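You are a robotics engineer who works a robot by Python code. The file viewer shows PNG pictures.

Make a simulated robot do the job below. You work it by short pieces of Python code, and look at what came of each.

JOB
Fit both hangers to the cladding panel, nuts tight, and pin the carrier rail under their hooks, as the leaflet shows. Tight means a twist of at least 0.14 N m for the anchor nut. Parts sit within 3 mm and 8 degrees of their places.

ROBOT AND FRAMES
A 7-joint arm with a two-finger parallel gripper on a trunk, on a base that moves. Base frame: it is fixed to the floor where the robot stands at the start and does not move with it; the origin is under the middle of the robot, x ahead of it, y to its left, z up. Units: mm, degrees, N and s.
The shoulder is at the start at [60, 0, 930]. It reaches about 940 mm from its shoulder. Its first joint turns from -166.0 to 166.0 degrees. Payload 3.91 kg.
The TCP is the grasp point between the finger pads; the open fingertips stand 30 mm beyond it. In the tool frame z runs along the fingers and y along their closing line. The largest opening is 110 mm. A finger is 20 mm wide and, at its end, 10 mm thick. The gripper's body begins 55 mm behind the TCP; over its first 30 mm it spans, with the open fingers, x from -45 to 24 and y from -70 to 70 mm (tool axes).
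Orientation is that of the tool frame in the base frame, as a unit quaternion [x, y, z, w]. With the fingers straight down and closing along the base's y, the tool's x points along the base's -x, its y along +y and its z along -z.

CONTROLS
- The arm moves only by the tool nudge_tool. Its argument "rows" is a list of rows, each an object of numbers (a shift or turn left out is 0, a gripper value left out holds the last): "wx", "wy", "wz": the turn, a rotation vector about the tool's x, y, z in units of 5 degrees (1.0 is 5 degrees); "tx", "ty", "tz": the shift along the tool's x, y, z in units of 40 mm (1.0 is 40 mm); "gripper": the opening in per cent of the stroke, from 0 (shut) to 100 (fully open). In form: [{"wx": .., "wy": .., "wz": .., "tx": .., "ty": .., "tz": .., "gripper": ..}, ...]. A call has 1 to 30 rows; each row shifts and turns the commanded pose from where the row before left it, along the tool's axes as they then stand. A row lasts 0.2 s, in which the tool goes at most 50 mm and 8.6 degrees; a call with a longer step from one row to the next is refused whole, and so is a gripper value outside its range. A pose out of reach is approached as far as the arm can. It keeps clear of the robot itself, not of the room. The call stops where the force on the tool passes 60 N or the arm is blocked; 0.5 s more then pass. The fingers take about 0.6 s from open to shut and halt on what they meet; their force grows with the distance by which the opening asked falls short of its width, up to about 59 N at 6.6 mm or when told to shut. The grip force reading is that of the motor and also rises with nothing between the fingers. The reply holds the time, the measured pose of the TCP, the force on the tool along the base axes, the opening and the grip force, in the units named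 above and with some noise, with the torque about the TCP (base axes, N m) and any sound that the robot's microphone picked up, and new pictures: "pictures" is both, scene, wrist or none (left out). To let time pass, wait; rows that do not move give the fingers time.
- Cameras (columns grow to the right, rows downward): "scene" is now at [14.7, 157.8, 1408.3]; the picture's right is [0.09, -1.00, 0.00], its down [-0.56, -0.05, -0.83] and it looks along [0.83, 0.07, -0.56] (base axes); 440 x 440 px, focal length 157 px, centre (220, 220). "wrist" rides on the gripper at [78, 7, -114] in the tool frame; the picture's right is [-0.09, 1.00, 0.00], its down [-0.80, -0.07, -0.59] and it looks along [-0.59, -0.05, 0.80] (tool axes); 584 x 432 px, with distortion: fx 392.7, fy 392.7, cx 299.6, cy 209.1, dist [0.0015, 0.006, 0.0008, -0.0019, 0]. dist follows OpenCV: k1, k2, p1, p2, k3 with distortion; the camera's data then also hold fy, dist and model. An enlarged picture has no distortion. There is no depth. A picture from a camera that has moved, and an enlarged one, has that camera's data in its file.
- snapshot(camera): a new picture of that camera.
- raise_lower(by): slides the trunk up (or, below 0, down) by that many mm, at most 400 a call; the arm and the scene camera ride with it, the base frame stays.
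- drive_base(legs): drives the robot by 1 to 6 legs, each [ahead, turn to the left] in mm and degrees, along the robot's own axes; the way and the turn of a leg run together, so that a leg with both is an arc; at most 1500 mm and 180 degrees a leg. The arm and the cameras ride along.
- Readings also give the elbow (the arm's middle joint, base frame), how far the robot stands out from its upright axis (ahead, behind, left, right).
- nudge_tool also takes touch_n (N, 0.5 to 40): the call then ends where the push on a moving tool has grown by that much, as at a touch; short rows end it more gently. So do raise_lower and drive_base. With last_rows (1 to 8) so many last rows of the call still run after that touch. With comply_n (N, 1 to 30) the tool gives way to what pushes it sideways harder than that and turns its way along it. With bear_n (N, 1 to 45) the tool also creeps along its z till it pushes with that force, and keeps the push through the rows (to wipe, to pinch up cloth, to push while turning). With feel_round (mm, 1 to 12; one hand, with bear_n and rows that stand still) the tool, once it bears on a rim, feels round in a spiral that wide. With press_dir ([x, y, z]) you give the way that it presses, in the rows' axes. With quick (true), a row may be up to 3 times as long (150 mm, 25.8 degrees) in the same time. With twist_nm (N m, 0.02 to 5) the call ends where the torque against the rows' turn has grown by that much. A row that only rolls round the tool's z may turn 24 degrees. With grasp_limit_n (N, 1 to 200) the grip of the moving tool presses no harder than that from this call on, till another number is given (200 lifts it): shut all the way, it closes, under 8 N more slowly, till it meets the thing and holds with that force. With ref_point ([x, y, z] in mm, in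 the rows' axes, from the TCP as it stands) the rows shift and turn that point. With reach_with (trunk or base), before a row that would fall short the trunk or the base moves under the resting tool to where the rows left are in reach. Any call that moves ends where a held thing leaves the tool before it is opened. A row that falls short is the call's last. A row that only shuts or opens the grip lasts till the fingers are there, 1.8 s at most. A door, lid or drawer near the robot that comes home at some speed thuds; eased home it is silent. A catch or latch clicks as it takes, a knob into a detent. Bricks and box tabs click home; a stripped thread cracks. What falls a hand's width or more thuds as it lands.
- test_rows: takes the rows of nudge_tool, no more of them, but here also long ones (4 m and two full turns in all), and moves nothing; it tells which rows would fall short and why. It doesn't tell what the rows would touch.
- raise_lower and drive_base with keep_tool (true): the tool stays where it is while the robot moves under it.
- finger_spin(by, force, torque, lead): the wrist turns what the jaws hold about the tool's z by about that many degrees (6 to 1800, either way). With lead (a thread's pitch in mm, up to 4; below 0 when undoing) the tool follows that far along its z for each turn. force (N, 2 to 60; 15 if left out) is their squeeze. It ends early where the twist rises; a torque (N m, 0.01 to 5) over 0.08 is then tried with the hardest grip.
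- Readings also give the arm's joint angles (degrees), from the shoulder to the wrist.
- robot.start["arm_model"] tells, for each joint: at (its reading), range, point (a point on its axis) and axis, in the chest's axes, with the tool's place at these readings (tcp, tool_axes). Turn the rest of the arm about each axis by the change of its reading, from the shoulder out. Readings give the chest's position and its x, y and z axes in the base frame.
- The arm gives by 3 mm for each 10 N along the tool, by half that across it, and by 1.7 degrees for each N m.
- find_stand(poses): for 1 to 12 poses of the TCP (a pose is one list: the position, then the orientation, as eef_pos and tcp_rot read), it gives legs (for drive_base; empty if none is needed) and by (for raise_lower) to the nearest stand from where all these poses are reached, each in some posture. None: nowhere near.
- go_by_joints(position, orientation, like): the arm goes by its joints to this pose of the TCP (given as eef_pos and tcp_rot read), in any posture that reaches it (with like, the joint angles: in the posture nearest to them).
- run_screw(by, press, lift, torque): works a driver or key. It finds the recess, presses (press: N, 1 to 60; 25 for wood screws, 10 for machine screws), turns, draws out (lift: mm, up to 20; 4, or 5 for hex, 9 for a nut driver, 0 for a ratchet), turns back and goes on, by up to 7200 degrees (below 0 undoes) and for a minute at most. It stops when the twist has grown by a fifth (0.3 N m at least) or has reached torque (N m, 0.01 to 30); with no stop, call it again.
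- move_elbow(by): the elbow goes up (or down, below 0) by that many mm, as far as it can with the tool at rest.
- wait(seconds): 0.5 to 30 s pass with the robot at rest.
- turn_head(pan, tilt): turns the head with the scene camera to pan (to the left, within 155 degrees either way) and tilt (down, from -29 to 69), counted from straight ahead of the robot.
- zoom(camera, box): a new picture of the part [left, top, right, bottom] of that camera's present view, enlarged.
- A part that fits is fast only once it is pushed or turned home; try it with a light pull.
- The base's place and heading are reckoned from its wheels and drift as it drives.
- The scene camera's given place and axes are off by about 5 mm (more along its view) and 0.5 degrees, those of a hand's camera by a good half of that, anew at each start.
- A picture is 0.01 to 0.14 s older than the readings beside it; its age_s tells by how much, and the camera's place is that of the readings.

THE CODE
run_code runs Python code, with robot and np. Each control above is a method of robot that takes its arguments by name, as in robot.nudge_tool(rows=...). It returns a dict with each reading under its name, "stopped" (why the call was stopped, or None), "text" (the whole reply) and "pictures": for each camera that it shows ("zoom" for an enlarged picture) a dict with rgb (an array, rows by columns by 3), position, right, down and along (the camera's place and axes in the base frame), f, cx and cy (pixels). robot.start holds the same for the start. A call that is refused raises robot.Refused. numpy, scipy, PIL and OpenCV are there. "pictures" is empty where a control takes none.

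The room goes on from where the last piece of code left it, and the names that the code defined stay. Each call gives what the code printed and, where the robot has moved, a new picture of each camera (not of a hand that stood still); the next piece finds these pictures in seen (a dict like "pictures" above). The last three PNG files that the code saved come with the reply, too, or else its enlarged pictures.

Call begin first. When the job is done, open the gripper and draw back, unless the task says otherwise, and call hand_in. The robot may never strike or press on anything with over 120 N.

Request:
begin()

```text
The code runs in /workdir/runs/start0.
time: 0.0
eef_pos: [314.7, -248.6, 1056.5]
tcp_rot: [0.0, 1.0, 0.0, 0.0]
wrist_force: [0.7, 0.0, -0.3]
wrist_torque: [0.02, -0.02, 0.01]
grip_width: 110.1
finger_force: 0.1
joint angles: [-51.9, -31.6, -68.4, 108.7, -29.3, 84.8, -10.3]
elbow: [-27.8, -169.8, 1260.5]
trunk travel left (down, up): [-375.0, 235.0]
robot x, y, heading: [-1.8, -1.7, 0.2]
stands out: [360.0, 250.0, 258.0, 320.0]
chest position: [-0.2, -0.9, 929.6]
chest axes: [[1.0, 0.0, 0.0], [0.0, 1.0, 0.0], [0.0, 0.0, 1.0]]
head pan, tilt: [4.9, 34.0]
at 0 s; pictures: scene, wrist
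```

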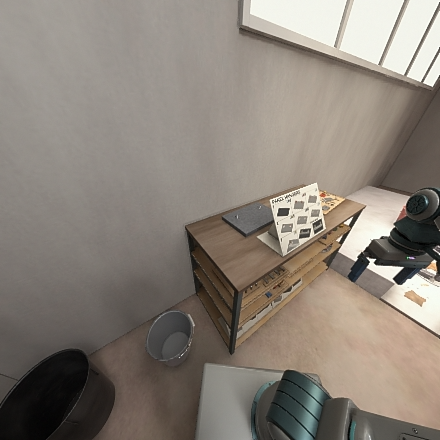

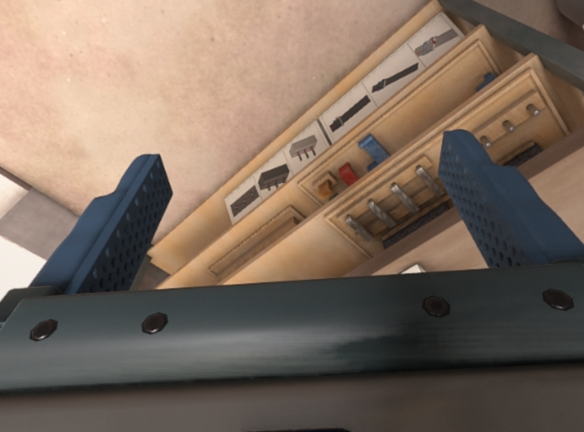

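```python
print(robot.start.keys())
print(robot.start['arm_model'])
z=robot.zoom(camera='scene',box=[255,175,335,260])
z=robot.zoom(camera='scene',box=[180,170,380,370])
print({k:v for k,v in z['pictures']['zoom'].items() if k!='rgb'}, z['pictures']['zoom']['rgb'].shape)
```

```text
dict_keys(['stopped', 'text', 'time', 'eef_pos', 'tcp_rot', 'wrist_force', 'wrist_torque', 'grip_width', 'finger_force', 'joint angles', 'elbow', 'trunk travel left (down, up)', 'robot x, y, heading', 'stands out', 'chest position', 'chest axes', 'head pan, tilt', 'pictures', 'arm_model'])
{'at': [-51.85, -31.56, -68.39, 108.71, -29.26, 84.79, -10.3], 'range': [[-164.0, 164.0], [-84.0, 118.0], [-147.0, 147.0], [2.0, 147.0], [-164.0, 164.0], [-115.0, 115.0], [-172.0, 172.0]], 'point': [[60.0, 0.0, -159.9], [60.0, 0.0, 0.1], [23.1, -46.9, 97.2], [-27.9, -168.8, 331.1], [81.5, -207.4, 353.8], [314.7, -249.8, 332.2], [314.7, -249.8, 262.2]], 'axis': [[0.0, 0.0, -1.0], [-0.7864, 0.6177, 0.0], [-0.3233, -0.4116, 0.8521], [0.1997, 0.8505, 0.4866], [0.9798, -0.1781, -0.0908], [0.1789, 0.9839, -0.0001], [0.0001, -0.0001, -1.0]], 'slides': [False, False, False, False, False, False, False], 'tcp': [314.7, -249.8, 127.2], 'tool_axes': [[-1.0, 0.0001, -0.0001], [0.0001, 1.0, -0.0001], [0.0001, -0.0001, -1.0]]}
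{'position': array([  14.7,  157.8, 1408.3]), 'right': array([ 0.0858, -0.9963,  0.    ]), 'down': array([-0.5575, -0.048 , -0.8288]), 'along': array([ 0.8257,  0.0712, -0.5596]), 'f': 345.0, 'cx': 88.0, 'cy': 110.0, 'age_s': 0.077} (440, 440, 3)
at 0 s; pictures: 002_zoom.png, 003_zoom.png
```

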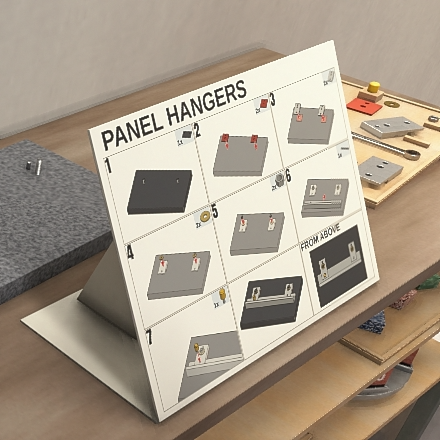

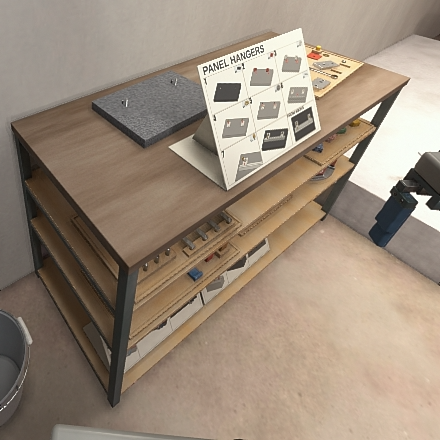

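```python
z=robot.zoom(camera='scene',box=[270,180,325,235])
z=robot.zoom(camera='scene',box=[275,205,330,260])
z=robot.zoom(camera='scene',box=[305,180,355,230])
```

```text
at 0 s; pictures: 004_zoom.png, 005_zoom.png, 006_zoom.png
```

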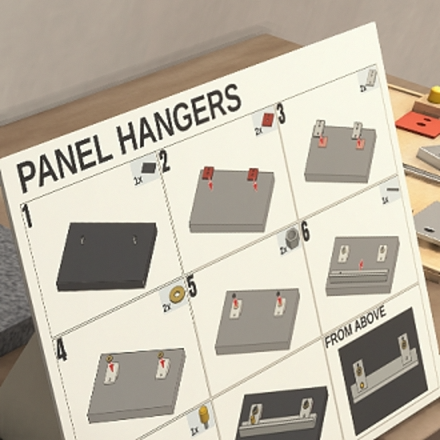

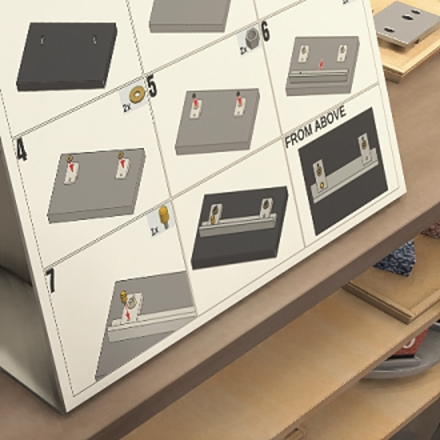

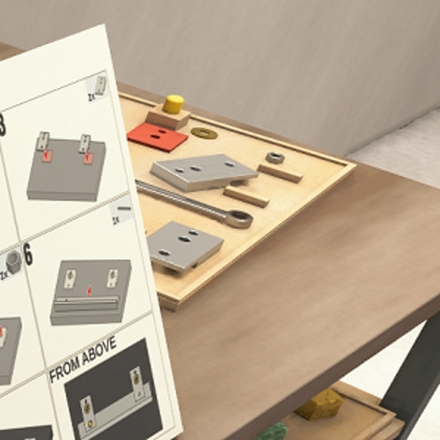

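```python
import numpy as np, cv2
from scipy.spatial.transform import Rotation as Rot
from PIL import Image
np.set_printoptions(precision=2,suppress=True,linewidth=150)
def ray(p,u,v):
    if 'dist' in p and p.get('dist') is not None:
        K=np.array([[p['f'],0,p['cx']],[0,p.get('fy',p['f']),p['cy']],[0,0,1.]])
        xy=cv2.undistortPoints(np.array([[[u,v]]],float),K,np.array(p['dist'],float))[0,0]
    else:
        xy=[(u-p['cx'])/p['f'],(v-p['cy'])/p['f']]
    d=np.array(p['along'])+xy[0]*np.array(p['right'])+xy[1]*np.array(p['down'])
    return np.array(p['position'],float),d/np.linalg.norm(d)
def onz(p,u,v,z):
    o,d=ray(p,u,v); return o+d*(z-o[2])/d[2]
def proj(p,P):
    q=np.array(P,float)-p['position']; x,y,z=q@p['right'],q@p['down'],q@p['along']
    if p.get('dist') is not None:
        K=np.array([[p['f'],0,p['cx']],[0,p.get('fy',p['f']),p['cy']],[0,0,1.]])
        return cv2.projectPoints(np.array([[x,y,z]]),np.zeros(3),np.zeros(3),K,np.array(p['dist'],float))[0][0,0]
    return np.array([p['cx']+p['f']*x/z,p['cy']+p['f']*y/z])
def tri(obs):
    A=np.zeros((3,3));b=np.zeros(3);rs=[]
    for p,u,v in obs:
        o,d=ray(p,u,v);M=np.eye(3)-np.outer(d,d);A+=M;b+=M@o;rs.append((o,M))
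    P=np.linalg.solve(A,b)
    return P,[round(float(np.linalg.norm(M@(P-o))),2) for o,M in rs]
z=robot.zoom(camera='scene',box=[180,170,380,370]);p=z['pictures']['zoom']
f=onz(p,114,405,0);print(f)
for h in (650,700,750,800,850):
    print(h,onz(p,128,266,h),onz(p,410,78,h),onz(p,12,122,h))
print(onz(p,324,217,0))
print({k:v for k,v in robot.start['pictures']['wrist'].items() if k!='rgb'})
```

```text
[409.41 107.91   0.  ]
650 [488.3  104.22 650.  ] [ 1518.79 -1184.08   650.  ] [1029.42  530.24  650.  ]
700 [457.07 107.76 700.  ] [ 1419.62 -1095.6    700.  ] [962.52 505.68 700.  ]
750 [425.84 111.29 750.  ] [ 1320.44 -1007.12   750.  ] [895.61 481.12 750.  ]
800 [394.62 114.82 800.  ] [1221.27 -918.64  800.  ] [828.7  456.57 800.  ]
850 [363.39 118.35 850.  ] [1122.09 -830.16  850.  ] [761.79 432.01 850.  ]
[1241.65 -920.37    0.  ]
{'position': array([ 235.6, -241.4, 1169.9]), 'right': array([0.09, 1.  , 0.  ]), 'down': array([ 0.8 , -0.07,  0.59]), 'along': array([ 0.59, -0.05, -0.81]), 'f': 392.7, 'cx': 299.6, 'cy': 209.1, 'fy': 392.7, 'dist': array([ 0.  ,  0.01,  0.  , -0.  ,  0.  ]), 'model': 'radial', 'age_s': 0.09}
at 0 s; pictures: 007_zoom.png
```

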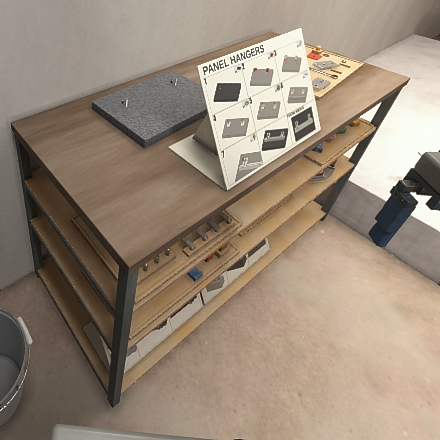

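```python
H=775
O=onz(p,128,266,H); a=np.radians(38.5); n=np.array([np.cos(a),np.sin(a),0]); l=np.array([-n[1],n[0],0])
def B(P): return np.array([(P-O)@n,(P-O)@l,P[2]])
for name,uv,h in [('fr',(410,78),H),('bl',(12,122),H),('panel1',(92,103),H+30),('panel2',(144,138),H+30),('panel3',(172,69),H+30),('leafL',(227,190),H),('leafR',(318,130),H),('leafback',(168,147),H),('tray1',(362,63),H+10),('tray2',(322,98),H+10),('tray3',(310,45),H+10)]:
    P=onz(p,*uv,h);print(name,P,B(P))
print(B(np.zeros(3)))
```

```text
fr [1270.86 -962.88  775.  ] [    3.74 -1377.79   775.  ]
bl [862.15 468.84 775.  ] [575.16  -2.88 775.  ]
panel1 [946.14 225.18 805.  ] [ 489.21 -245.86  805.  ]
panel2 [779.22  66.94 805.  ] [ 260.06 -265.79  805.  ]
panel3 [1209.05  -58.96  805.  ] [ 518.08 -631.9   805.  ]
leafL [ 630.48 -129.74  775.  ] [  21.23 -327.13  775.  ]
leafR [ 901.19 -463.14  775.  ] [  25.54 -756.56  775.  ]
leafback [782.1   -3.31 775.  ] [ 218.59 -322.56  775.  ]
tray1 [1367.92 -837.83  785.  ] [  157.55 -1340.35   785.  ]
tray2 [1075.45 -550.18  785.  ] [ 107.74 -933.16  785.  ]
tray3 [1537.92 -708.68  785.  ] [  370.99 -1345.1    785.  ]
[-391.43  166.9     0.  ]
at 0 s; pictures: none, as the robot has not moved
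```

```python
r=robot.raise_lower(by=200);print(r['text'])
ims=[]
for pan,tilt in [(-70,45),(60,45),(150,45),(-150,45)]:
    r=robot.turn_head(pan=pan,tilt=tilt); ims.append(r['pictures']['scene']['rgb'])
Image.fromarray(np.vstack([np.hstack(ims[:2]),np.hstack(ims[2:])])).save('a.png')
r=robot.turn_head(pan=-15,tilt=40)
```

```text
time: 3.0
eef_pos: [315.1, -250.6, 1256.2]
tcp_rot: [0.0, 1.0, 0.0, 0.0]
wrist_force: [-0.7, 0.2, -0.1]
wrist_torque: [0.01, 0.0, 0.01]
grip_width: 110.1
finger_force: 0.0
joint angles: [-51.7, -31.4, -68.3, 108.5, -29.1, 84.9, -10.5]
elbow: [-26.9, -167.0, 1461.8]
trunk travel left (down, up): [-575.0, 35.0]
robot x, y, heading: [-1.8, -1.7, 0.2]
stands out: [360.0, 250.0, 258.0, 320.0]
chest position: [-0.3, 0.4, 1129.2]
chest axes: [[1.0, 0.0, 0.0], [0.0, 1.0, 0.0], [0.0, 0.0, 1.0]]
head pan, tilt: [4.9, 34.0]
at 17 s; pictures: scene, wrist, a.png
```

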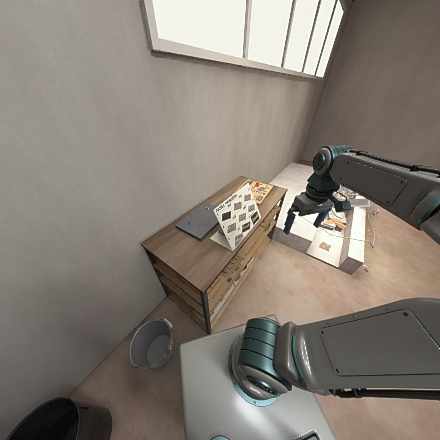

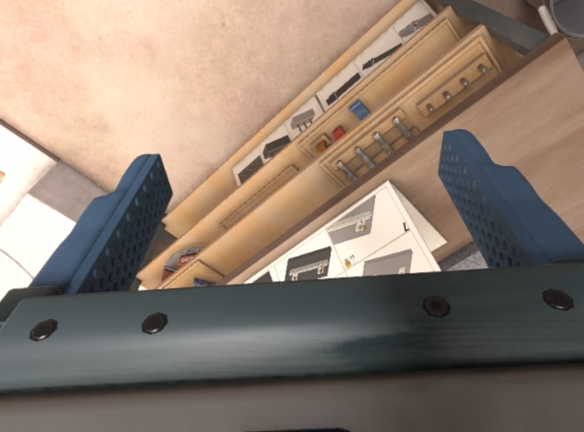

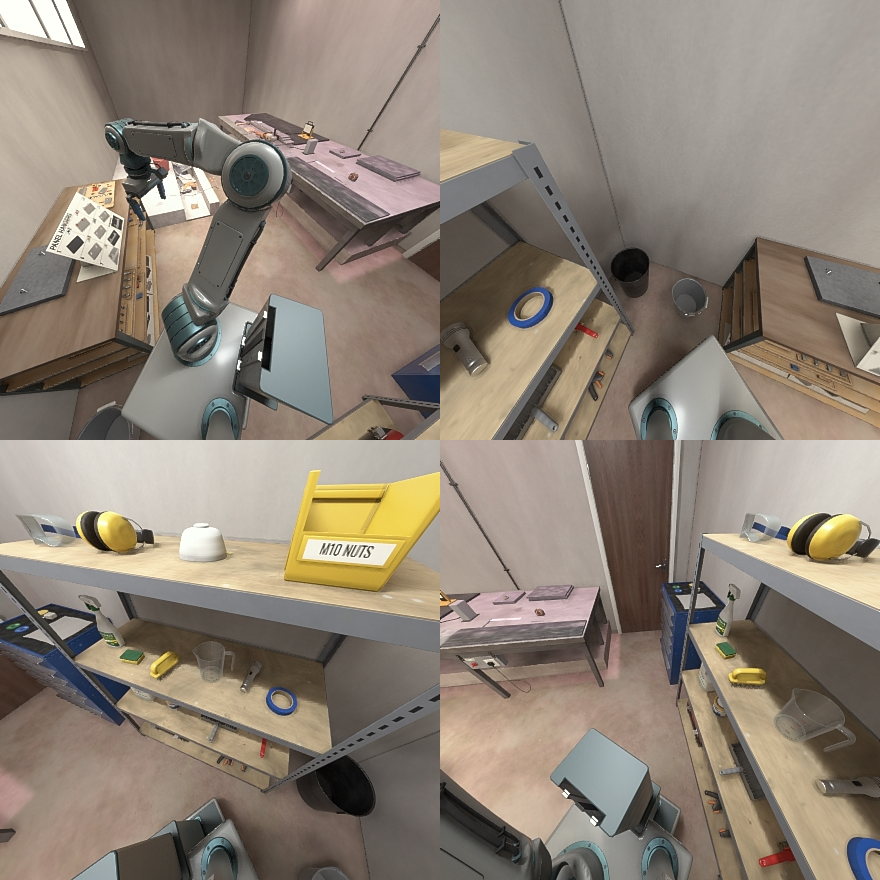

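```python
def topview(p,z,x0,x1,y0,y1,res,R=np.eye(3),O=np.zeros(3)):
    xs=np.arange(x1,x0,-res); ys=np.arange(y1,y0,-res)
    X,Y=np.meshgrid(xs,ys,indexing='ij')
    P=np.stack([X,Y,np.full_like(X,z,dtype=float)],-1)@R.T+O
    q=P-p['position']; x,y,zz=q@p['right'],q@p['down'],q@p['along']
    a,b=x/zz,y/zz
    if p.get('dist') is not None:
        k1,k2,p1,p2,k3=p['dist']; r2=a*a+b*b; g=1+k1*r2+k2*r2*r2
        a,b=a*g+2*p1*a*b+p2*(r2+2*a*a), b*g+p1*(r2+2*b*b)+2*p2*a*b
    u=p['cx']+p['f']*a; v=p['cy']+p['f']*b
    u[zz<=0]=-1e3
    return cv2.remap(p['rgb'],u.astype(np.float32),v.astype(np.float32),cv2.INTER_CUBIC)
ims=[]
for pan,tilt in [(155,60),(-130,55),(-60,55),(30,60)]:
    r=robot.turn_head(pan=pan,tilt=tilt); p=r['pictures']['scene']
    t=topview(p,0,-1500,1500,-2000,1000,6).copy()
    cv2.circle(t,(int(1000/6),250),60,(255,0,0),1)
    ims.append(t)
Image.fromarray(np.vstack([np.hstack(ims[:2]),np.hstack(ims[2:])])).save('a.png')
```

```text
at 28 s; pictures: scene, wrist, a.png
```

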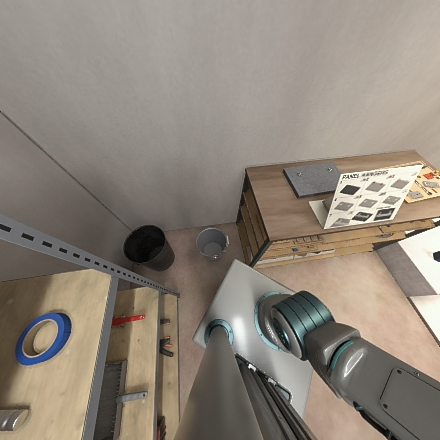

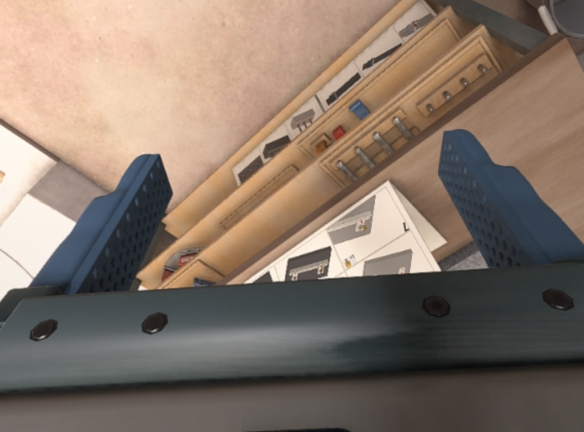

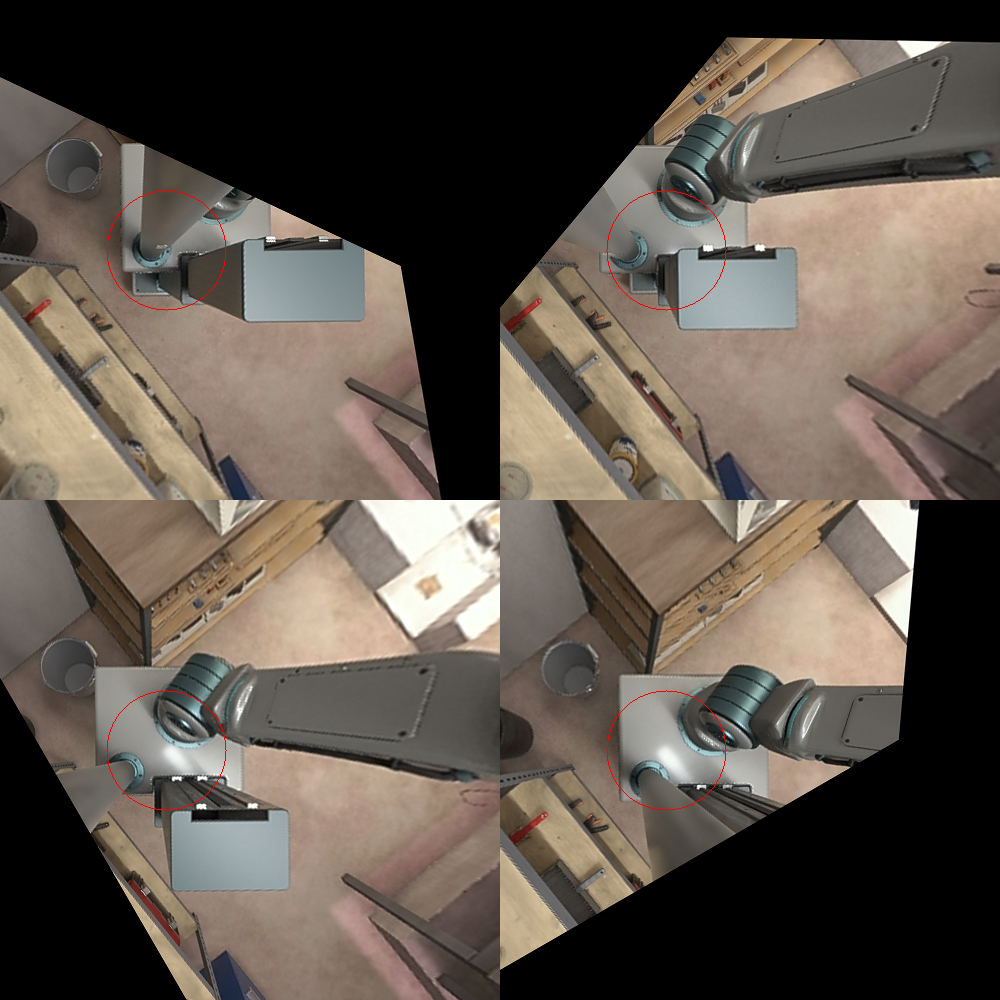

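```python
r=robot.drive_base(legs=[[0,-60],[760,0],[0,98.3]]);print(r['text'])
r=robot.turn_head(pan=0,tilt=48)
```

```text
time: 38.4
eef_pos: [770.1, -654.7, 1258.1]
tcp_rot: [-0.32, 0.947, 0.0, 0.0]
wrist_force: [0.7, -0.2, -0.1]
wrist_torque: [0.0, 0.03, 0.03]
grip_width: 110.1
finger_force: 0.0
joint angles: [-51.7, -31.3, -68.3, 108.5, -29.0, 84.9, -10.5]
elbow: [446.5, -798.0, 1458.8]
trunk travel left (down, up): [-573.0, 37.0]
robot x, y, heading: [365.8, -646.0, 37.4]
stands out: [360.0, 258.0, 273.0, 319.0]
chest position: [366.1, -648.7, 1127.9]
chest axes: [[0.7949, 0.6068, 0.0], [-0.6068, 0.7949, 0.0], [0.0, 0.0, 1.0]]
head pan, tilt: [30.0, 60.1]
at 40 s; pictures: scene, wrist
```

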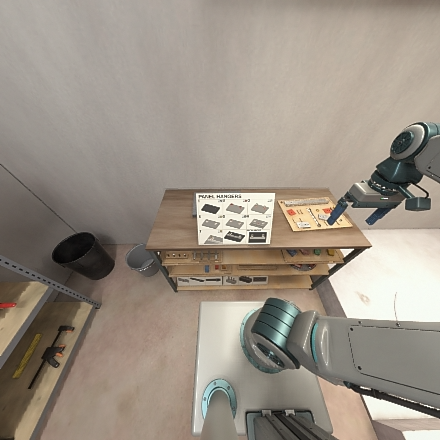

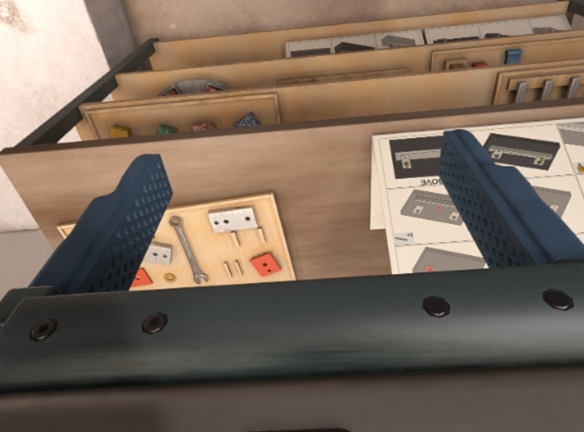

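```python
z=robot.zoom(camera='scene',box=[192,180,282,270])
z=robot.zoom(camera='scene',box=[275,180,355,260])
z=robot.zoom(camera='wrist',box=[140,170,320,300])
```

```text
at 40 s; pictures: 023_zoom.png, 024_zoom.png, 025_zoom.png
```

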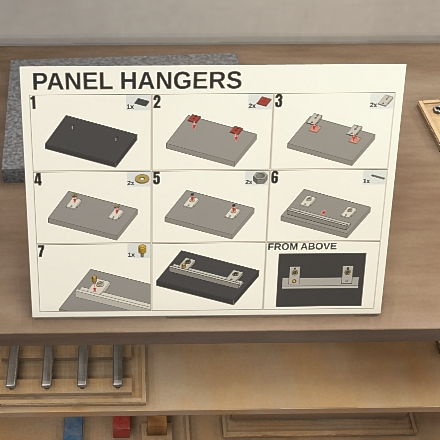

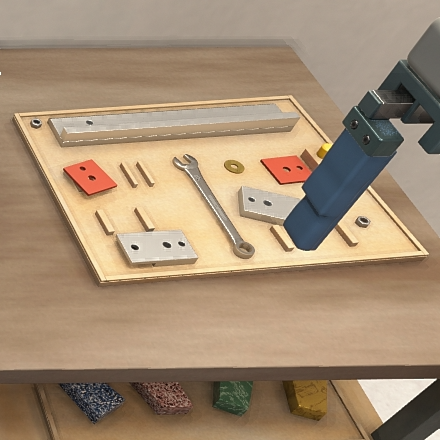

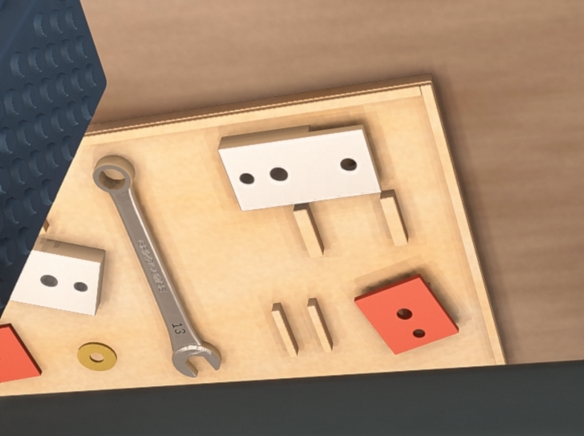

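```python
last=robot.wait(seconds=0.5)
print({k:v for k,v in last.items() if k not in('text','pictures')})
s=seen['scene']
zz=robot.zoom(camera='scene',box=[135,130,385,380]);p=zz['pictures']['zoom']
Image.fromarray(p['rgb']).resize((880,880),Image.LANCZOS).save('a.png')
zl=robot.zoom(camera='scene',box=[192,180,282,270])['pictures']['zoom']
for uv in [(32,318),(381,314)]: print(onz(zl,*uv,775))
```

```text
{'stopped': None, 'time': 40.3, 'eef_pos': [770.1, -654.8, 1258.2], 'tcp_rot': [-0.32, 0.947, 0.0, 0.0], 'wrist_force': [-0.2, 0.6, -0.1], 'mean force': [-0.36, 0.01, -0.48], 'wrist_torque': [0.02, 0.0, 0.02], 'grip_width': 110.1, 'finger_force': 0.1, 'joint angles': [-51.7, -31.3, -68.3, 108.5, -29.0, 84.9, -10.5], 'elbow': [446.5, -798.0, 1458.8], 'trunk travel left (down, up)': [-573.0, 37.0], 'robot x, y, heading': [365.8, -646.0, 37.4], 'stands out': [360.0, 258.0, 258.0, 319.0], 'chest position': [366.1, -648.7, 1127.9], 'chest axes': [[0.7949, 0.6067, 0.0], [-0.6067, 0.7949, 0.0], [0.0, 0.0, 1.0]], 'head pan, tilt': [0.0, 48.1]}
[ 616.87 -104.94  775.  ]
[ 885.36 -447.4   775.  ]
at 40 s; pictures: scene, wrist, a.png
```

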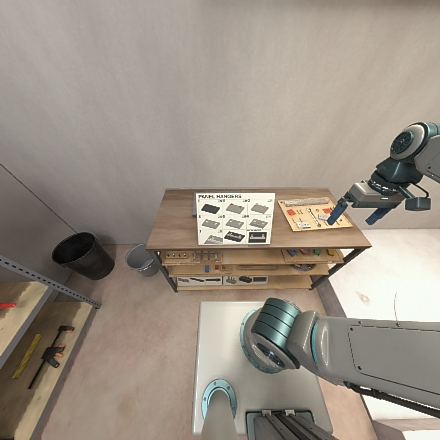

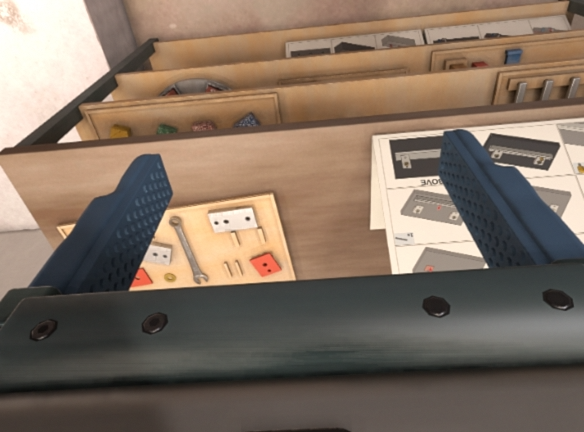

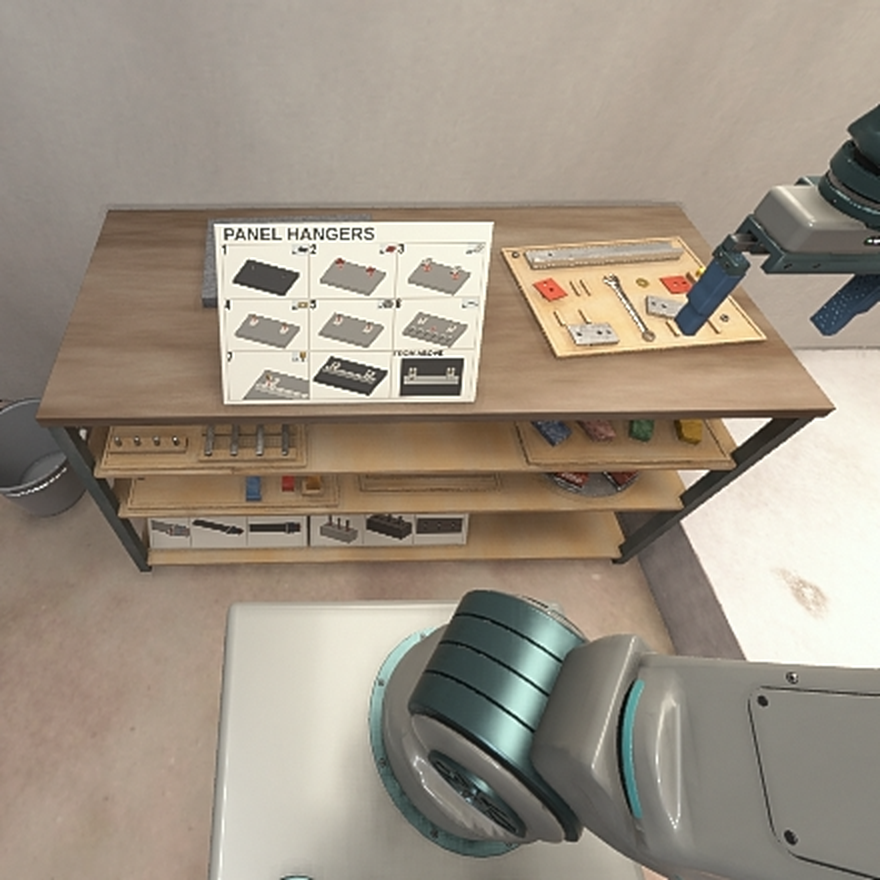

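```python
A=onz(p,37/2,419/2,775);Bq=onz(p,835/2,408/2,775);print(A,Bq,np.degrees(np.arctan2(*(A-Bq)[[1,0]]))-90)
w=seen['wrist']
# triangulate bench right front corner, leaflet right bottom
print(tri([(p,835/2,408/2),(w,0,151)]))
print(tri([(zl,381,314),(w,372,135)]))
ang=np.radians(38.2)
def setW(o,ang_):
    global WO,WR
    WO=np.array([o[0],o[1],0.]);WR=Rot.from_euler('z',ang_).as_matrix()
setW(A,ang)
def toW(P): return WR.T@(np.array(P,float)-WO)
def toB(P): return WR@np.array(P,float)+WO
print(toW(onz(zl,32,318,775)),toW(onz(zl,381,314,775)))
for h in (1000,1020,1040,1060,1080): print(h,toW(onz(zl,20,66,h)),toW(onz(zl,406,64,h)))
print(toW([365.8,-646,0]),toW(last['eef_pos']))
```

```text
[404.61 127.3  775.  ] [1249.45 -944.82  775.  ] 38.23867830551066
(array([1223.71, -939.76,  796.13]), [5.67, 5.67])
(array([ 877.2 , -447.99,  786.76]), [0.72, 0.72])
[  23.19 -313.78  775.  ] [  22.41 -748.93  775.  ]
1000 [ 236.72 -305.89 1000.  ] [ 233.41 -774.23 1000.  ]
1020 [ 211.47 -310.34 1020.  ] [ 208.27 -762.68 1020.  ]
1040 [ 186.21 -314.79 1040.  ] [ 183.12 -751.13 1040.  ]
1060 [ 160.95 -319.24 1060.  ] [ 157.98 -739.59 1060.  ]
1080 [ 135.7  -323.69 1080.  ] [ 132.84 -728.04 1080.  ]
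[-508.71 -583.7     0.  ] [-196.43 -840.64 1258.2 ]
at 40 s; pictures: none, as the robot has not moved
```

```python
def upd(r):
    global last
    last=r; return r
def pose():
    return toW(last['eef_pos']), WR.T@Rot.from_quat(last['tcp_rot']).as_matrix()
R0=np.array([[-1,0,0],[0,1,0],[0,0,-1.]])
def RR(yaw=0,pitch=0,roll=0):
    # yaw about vertical; pitch>0: fingers lean forward (away from camera side); roll about tool x
    return Rot.from_euler('z',yaw,degrees=True).as_matrix()@Rot.from_euler('y',-pitch,degrees=True).as_matrix()@Rot.from_euler('x',roll,degrees=True).as_matrix()@R0
def mkrows(P0,Ra,P1,Rb,step=40,astep=7,grip=None):
    P0=np.array(P0,float);P1=np.array(P1,float)
    rv=Rot.from_matrix(Ra.T@Rb).as_rotvec()
    N=max(1,int(np.ceil(max(np.linalg.norm(P1-P0)/step,np.degrees(np.linalg.norm(rv))/astep))))
    rows=[];Rc=Ra.copy();dR=Rot.from_rotvec(rv/N).as_matrix();w=np.degrees(rv/N)/5
    for i in range(N):
        t=Rc.T@(P1-P0)/N/40
        row=dict(tx=float(t[0]),ty=float(t[1]),tz=float(t[2]),wx=float(w[0]),wy=float(w[1]),wz=float(w[2]))
        if grip is not None: row['gripper']=float(grip)
        rows.append(row);Rc=Rc@dR
    return rows
def st(tag=''):
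    P,R=pose()
    F=WR.T@np.array(last.get('mean force',last['wrist_force']))
    yaw=np.degrees(np.arctan2(-R[0,1],R[1,1]))
    print(tag,'t',last['time'],'P',P,'yaw %.1f'%yaw,'z',R[:,2].round(3),'F',F.round(1),'T',(WR.T@np.array(last['wrist_torque'])).round(2),'w',last['grip_width'],'ff',last['finger_force'],'stop',last['stopped'])
    if 'sound' in last or 'sounds' in last: print('   SOUND',last.get('sound'),last.get('sounds'))
def go(P,R=None,step=40,astep=7,grip=None,fix=True,test=True,quiet=False,**kw):
    P0,Ra=pose()
    if R is None:R=Ra
    rows=mkrows(P0,Ra,P,R,step,astep,grip)
    if test:
        t=robot.test_rows(rows=mkrows(P0,Ra,P,R,45,8)[:30])
        if 'short' in t['text'] and 'no row' not in t['text'].lower() and 'none' not in t['text'].lower():
            print('TEST:',t['text']); raise RuntimeError('short')
    for i in range(0,len(rows),30):
        upd(robot.nudge_tool(rows=rows[i:i+30],**kw))
        if last['stopped']: st('STOP');print(last['text']);return False
    if fix:
        for k in range(2):
            P0,Ra=pose()
            if np.linalg.norm(P0-P)>0.5 or np.degrees(Rot.from_matrix(Ra.T@R).magnitude())>0.3:
                if np.linalg.norm(P0-P)>15: print('far off',P0-P);break
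                upd(robot.nudge_tool(rows=mkrows(P0,Ra,P,R),**kw))
    if not quiet: st()
    return True
P0,Ra=pose()
print(robot.test_rows(rows=mkrows(P0,Ra,[-100,-531,1200],RR(0,34))))
```

```text
{'stopped': None, 'text': 'every row is in reach', 'every row is in reach': '', 'pictures': {}}
at 40 s; pictures: scene, wrist
```

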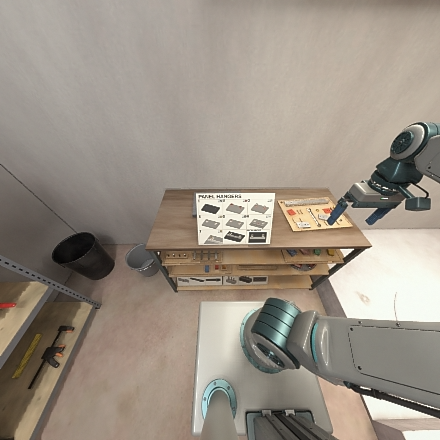

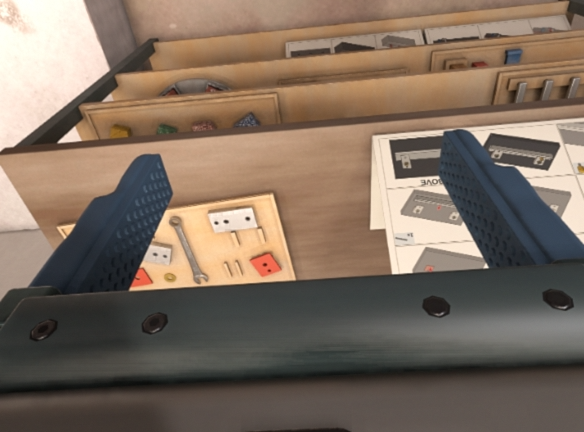

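```python
def go(P,R=None,step=40,astep=7,grip=None,fix=True,test=True,quiet=False,**kw):
    P0,Ra=pose(); P=np.array(P,float)
    if R is None:R=Ra
    rows=mkrows(P0,Ra,P,R,step,astep,grip)
    if test:
        t=robot.test_rows(rows=mkrows(P0,Ra,P,R,45,8)[:30])
        if 'every row is in reach' not in t['text']:
            print('TEST:',t['text']); raise RuntimeError('short')
    for i in range(0,len(rows),30):
        upd(robot.nudge_tool(rows=rows[i:i+30],**kw))
        if last['stopped']: st('STOP');print(last['text']);return False
    if fix:
        for k in range(2):
            P0,Ra=pose()
            if np.linalg.norm(P0-P)>0.5 or np.degrees(Rot.from_matrix(Ra.T@R).magnitude())>0.3:
                if np.linalg.norm(P0-P)>15: print('far off',P0-P);break
                upd(robot.nudge_tool(rows=mkrows(P0,Ra,P,R),**kw))
    if not quiet: st()
    return True
print(RR(0,34))
go([-70,-531,1200],RR(0,34),fix=False)
go([-50,-531,1060],RR(0,34),fix=False)
```

```text
[[-0.83  0.    0.56]
 [ 0.    1.    0.  ]
 [-0.56  0.   -0.83]]
 t 42.5 P [ -72.85 -529.17 1201.3 ] yaw -0.3 z [ 0.55 -0.01 -0.83] F [ 0.6 -0.2  0.1] T [0.01 0.   0.01] w 110.1 ff 0.0 stop None
 t 44.7 P [ -47.71 -532.15 1056.1 ] yaw 0.1 z [ 0.56  0.   -0.82] F [-0.2  0.2 -1.4] T [-0.05 -0.03 -0.05] w 110.1 ff 0.1 stop None
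at 45 s; pictures: scene, wrist
```

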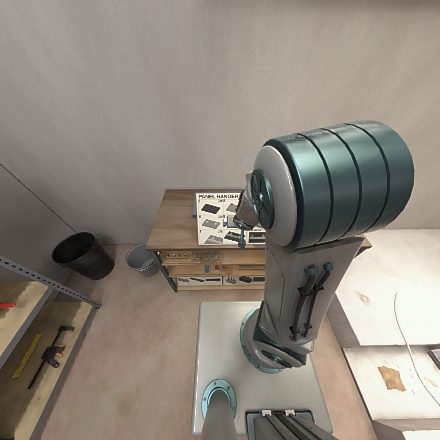

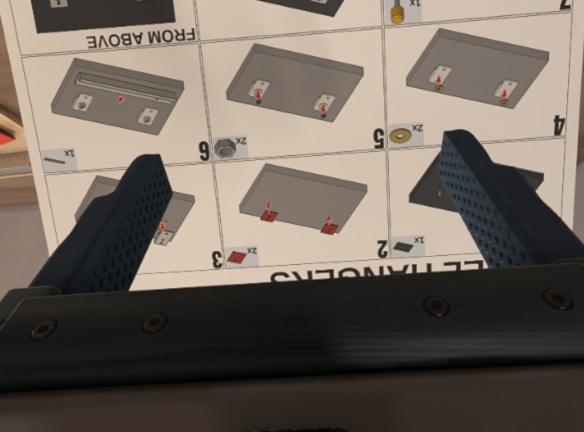

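```python
def zm(box,cam='wrist'):
    return robot.zoom(camera=cam,box=[int(b) for b in box])['pictures']['zoom']
def up(im,s=1.5,rot=True,gain=1):
    im=np.clip(im.astype(float)*gain,0,255).astype(np.uint8)
    if rot: im=im[::-1,::-1]
    return cv2.resize(np.ascontiguousarray(im),None,fx=s,fy=s,interpolation=cv2.INTER_CUBIC)
def sv(name,im): Image.fromarray(np.ascontiguousarray(im)).save(name)
a=zm([215,150,385,275]);b=zm([385,20,565,153]);c=zm([205,30,385,163]);d=zm([30,45,210,178])
sv('a.png',np.vstack([np.hstack([up(a['rgb'],1.3,gain=1.4),up(b['rgb'],1.3,gain=1.4)]),np.hstack([up(c['rgb'],1.3,gain=1.4),up(d['rgb'],1.3,gain=1.4)])]) if a['rgb'].shape==b['rgb'].shape else up(a['rgb']))
print(a['rgb'].shape,b['rgb'].shape)
sv('b.png',up(d['rgb'],2,gain=1.4))
sv('c.png',up(c['rgb'],2,gain=1.4))
```

```text
(436, 584, 3) (436, 584, 3)
at 45 s; pictures: a.png, b.png, c.png
```

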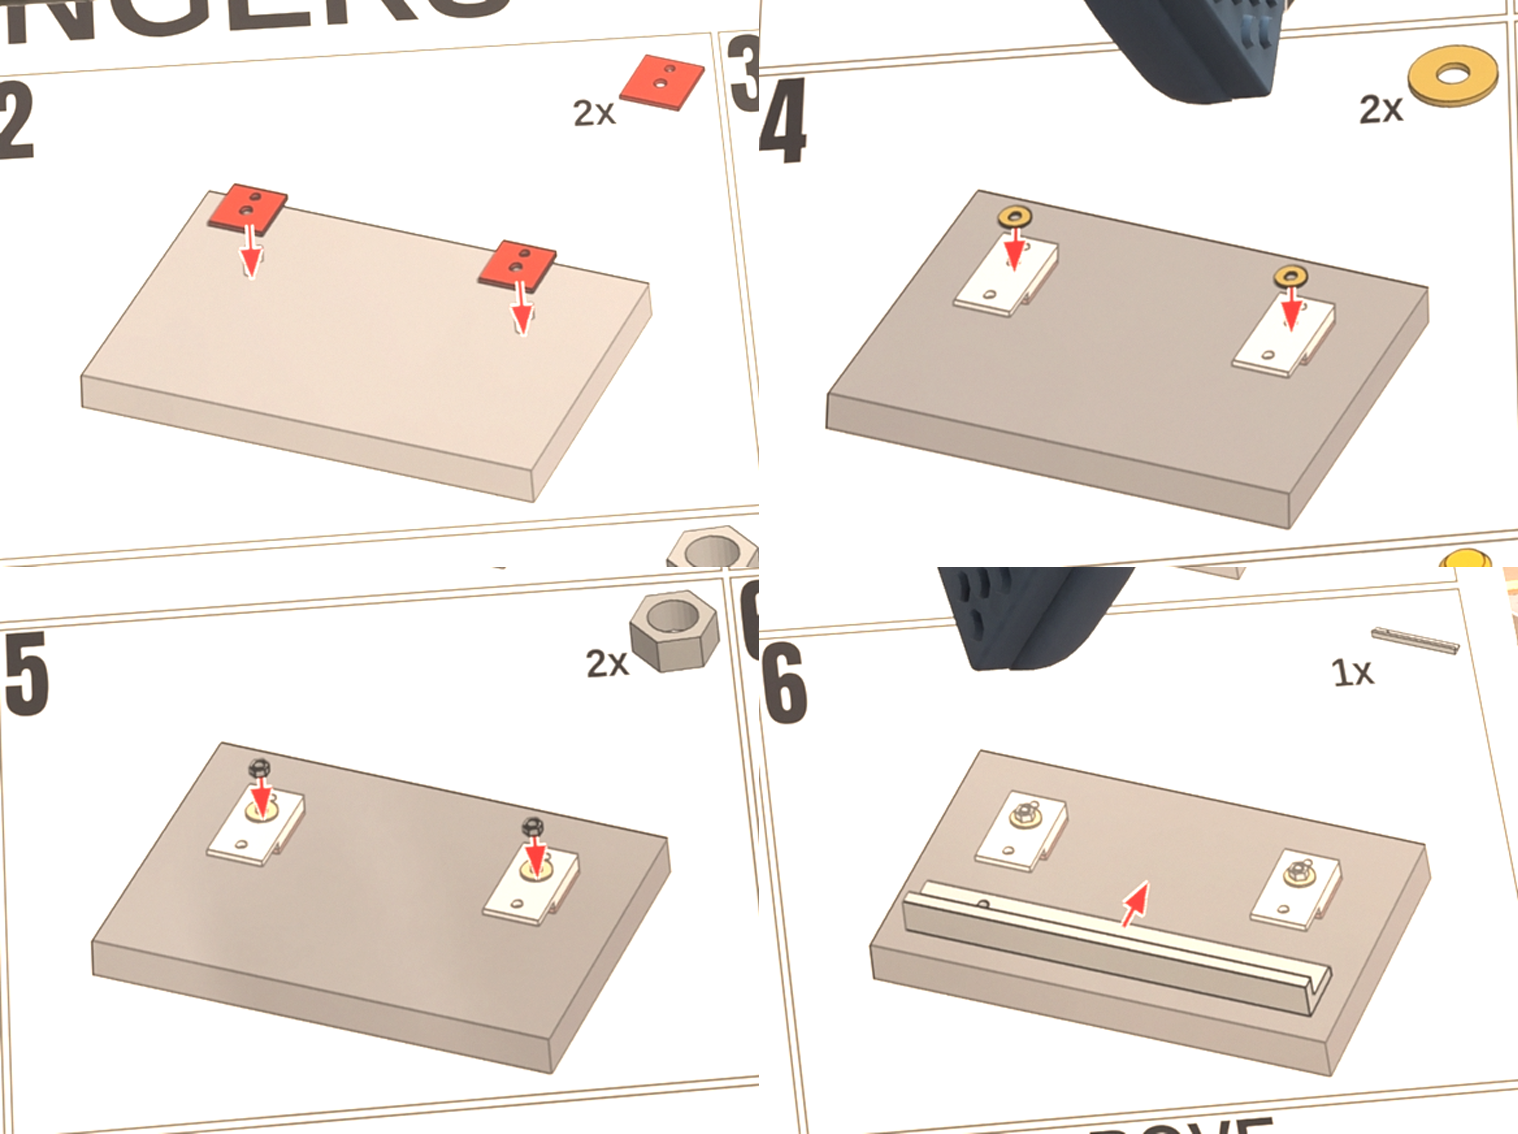

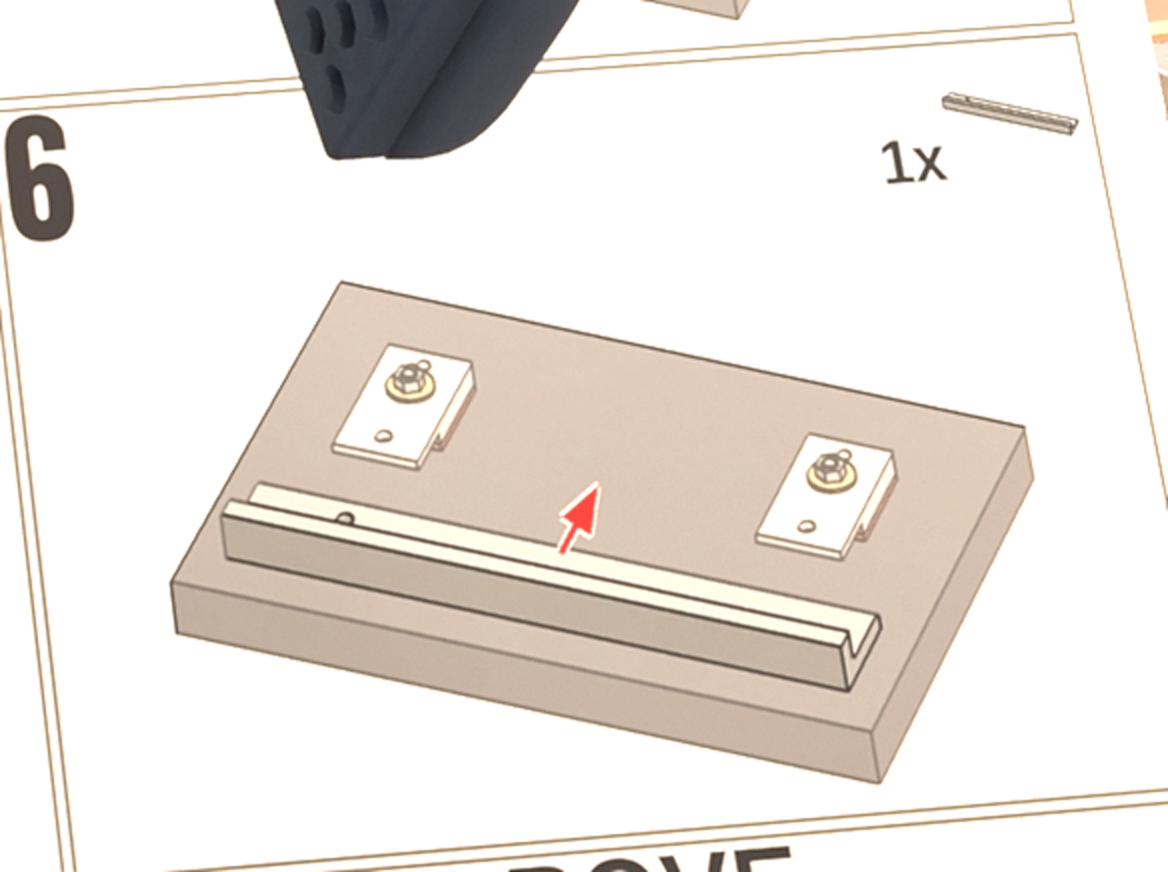

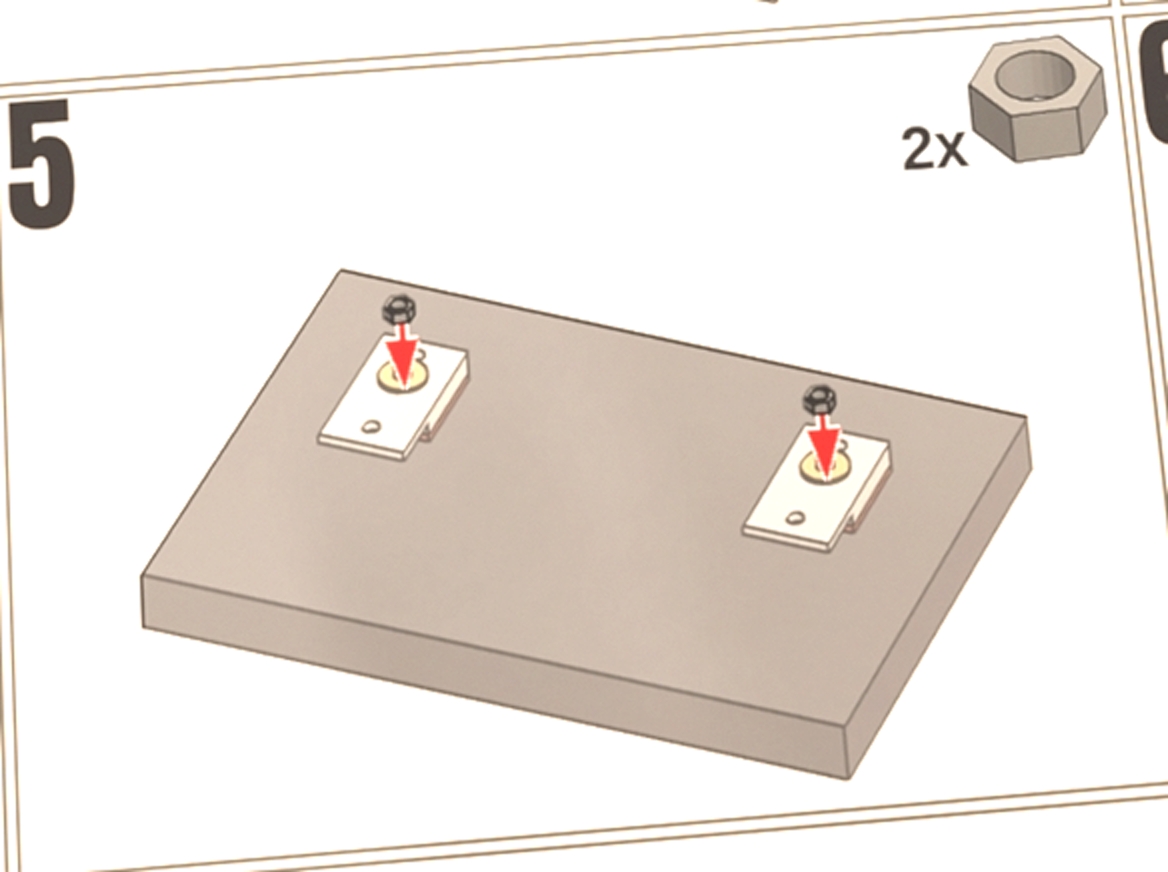

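```python
go([-50,-531,1130],RR(0,34),fix=False)
go([-60,-531,1100],RR(0,45),fix=False)
r=robot.snapshot(camera='wrist');sv('a.png',up(r['pictures']['wrist']['rgb'],1.5))
go([-70,-531,1040],RR(0,18),fix=False)
```

```text
t 45.6 P [ -50.59 -530.64 1130.8 ] yaw 0.3 z [ 0.56  0.   -0.83] F [-1.1  0.   0.1] T [-0.01 -0.02  0.  ] w 110.1 ff 0.1 stop None
TEST: would fall short: row 2 (row 2: joint 4 at its end (1 is at the shoulder); short by 3.0 mm and 1.0 degrees; the last pose is in reach with the trunk moved by -50.0 mm; with reach_with the robot looks for a place from which the rows are in reach)
Traceback (most recent call last):
  File "code14", line 3, in <module>
    go([-60,-531,1100],RR(0,45),fix=False)
    ~~^^^^^^^^^^^^^^^^^^^^^^^^^^^^^^^^^^^^
  File "code12", line 9, in go
    print('TEST:',t['text']); raise RuntimeError('short')
                              ^^^^^^^^^^^^^^^^^^^^^^^^^^^
RuntimeError: short
at 46 s; pictures: scene, wrist
```

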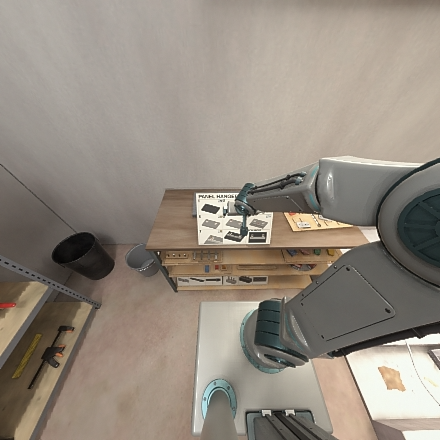

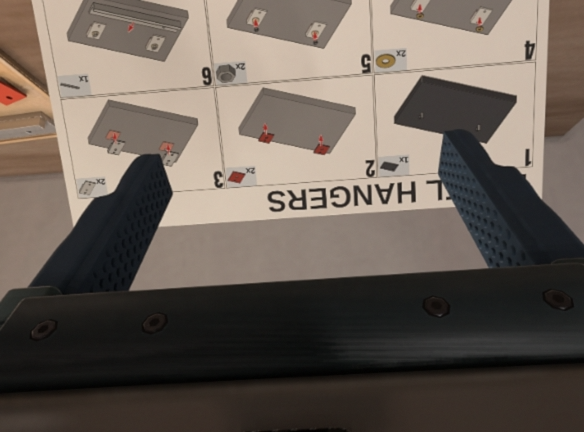

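```python
print(toW(last['elbow']),last['joint angles'])
a=zm([65,85,225,205]);b=zm([375,60,535,180])
sv('a.png',np.hstack([up(a['rgb'],1.5),up(b['rgb'],1.5)]))
go([-40,-531,1040],RR(0,18),fix=False)
a=zm([385,40,565,173]);b=zm([205,40,385,173]);c=zm([25,40,205,173])
sv('b.png',np.hstack([up(a['rgb'],1.5),up(b['rgb'],1.5)]));sv('c.png',up(c['rgb'],2))
```

```text
[-427.85 -632.95 1506.8 ] [-72.3, -9.0, -56.2, 137.3, -47.6, 20.1, 54.5]
 t 47.4 P [ -39.53 -530.82 1039.5 ] yaw 0.1 z [ 0.31 -0.   -0.95] F [ 1.   0.3 -0.1] T [-0.01  0.01  0.03] w 110.1 ff 0.1 stop None
at 47 s; pictures: scene, wrist, a.png, b.png, c.png
```

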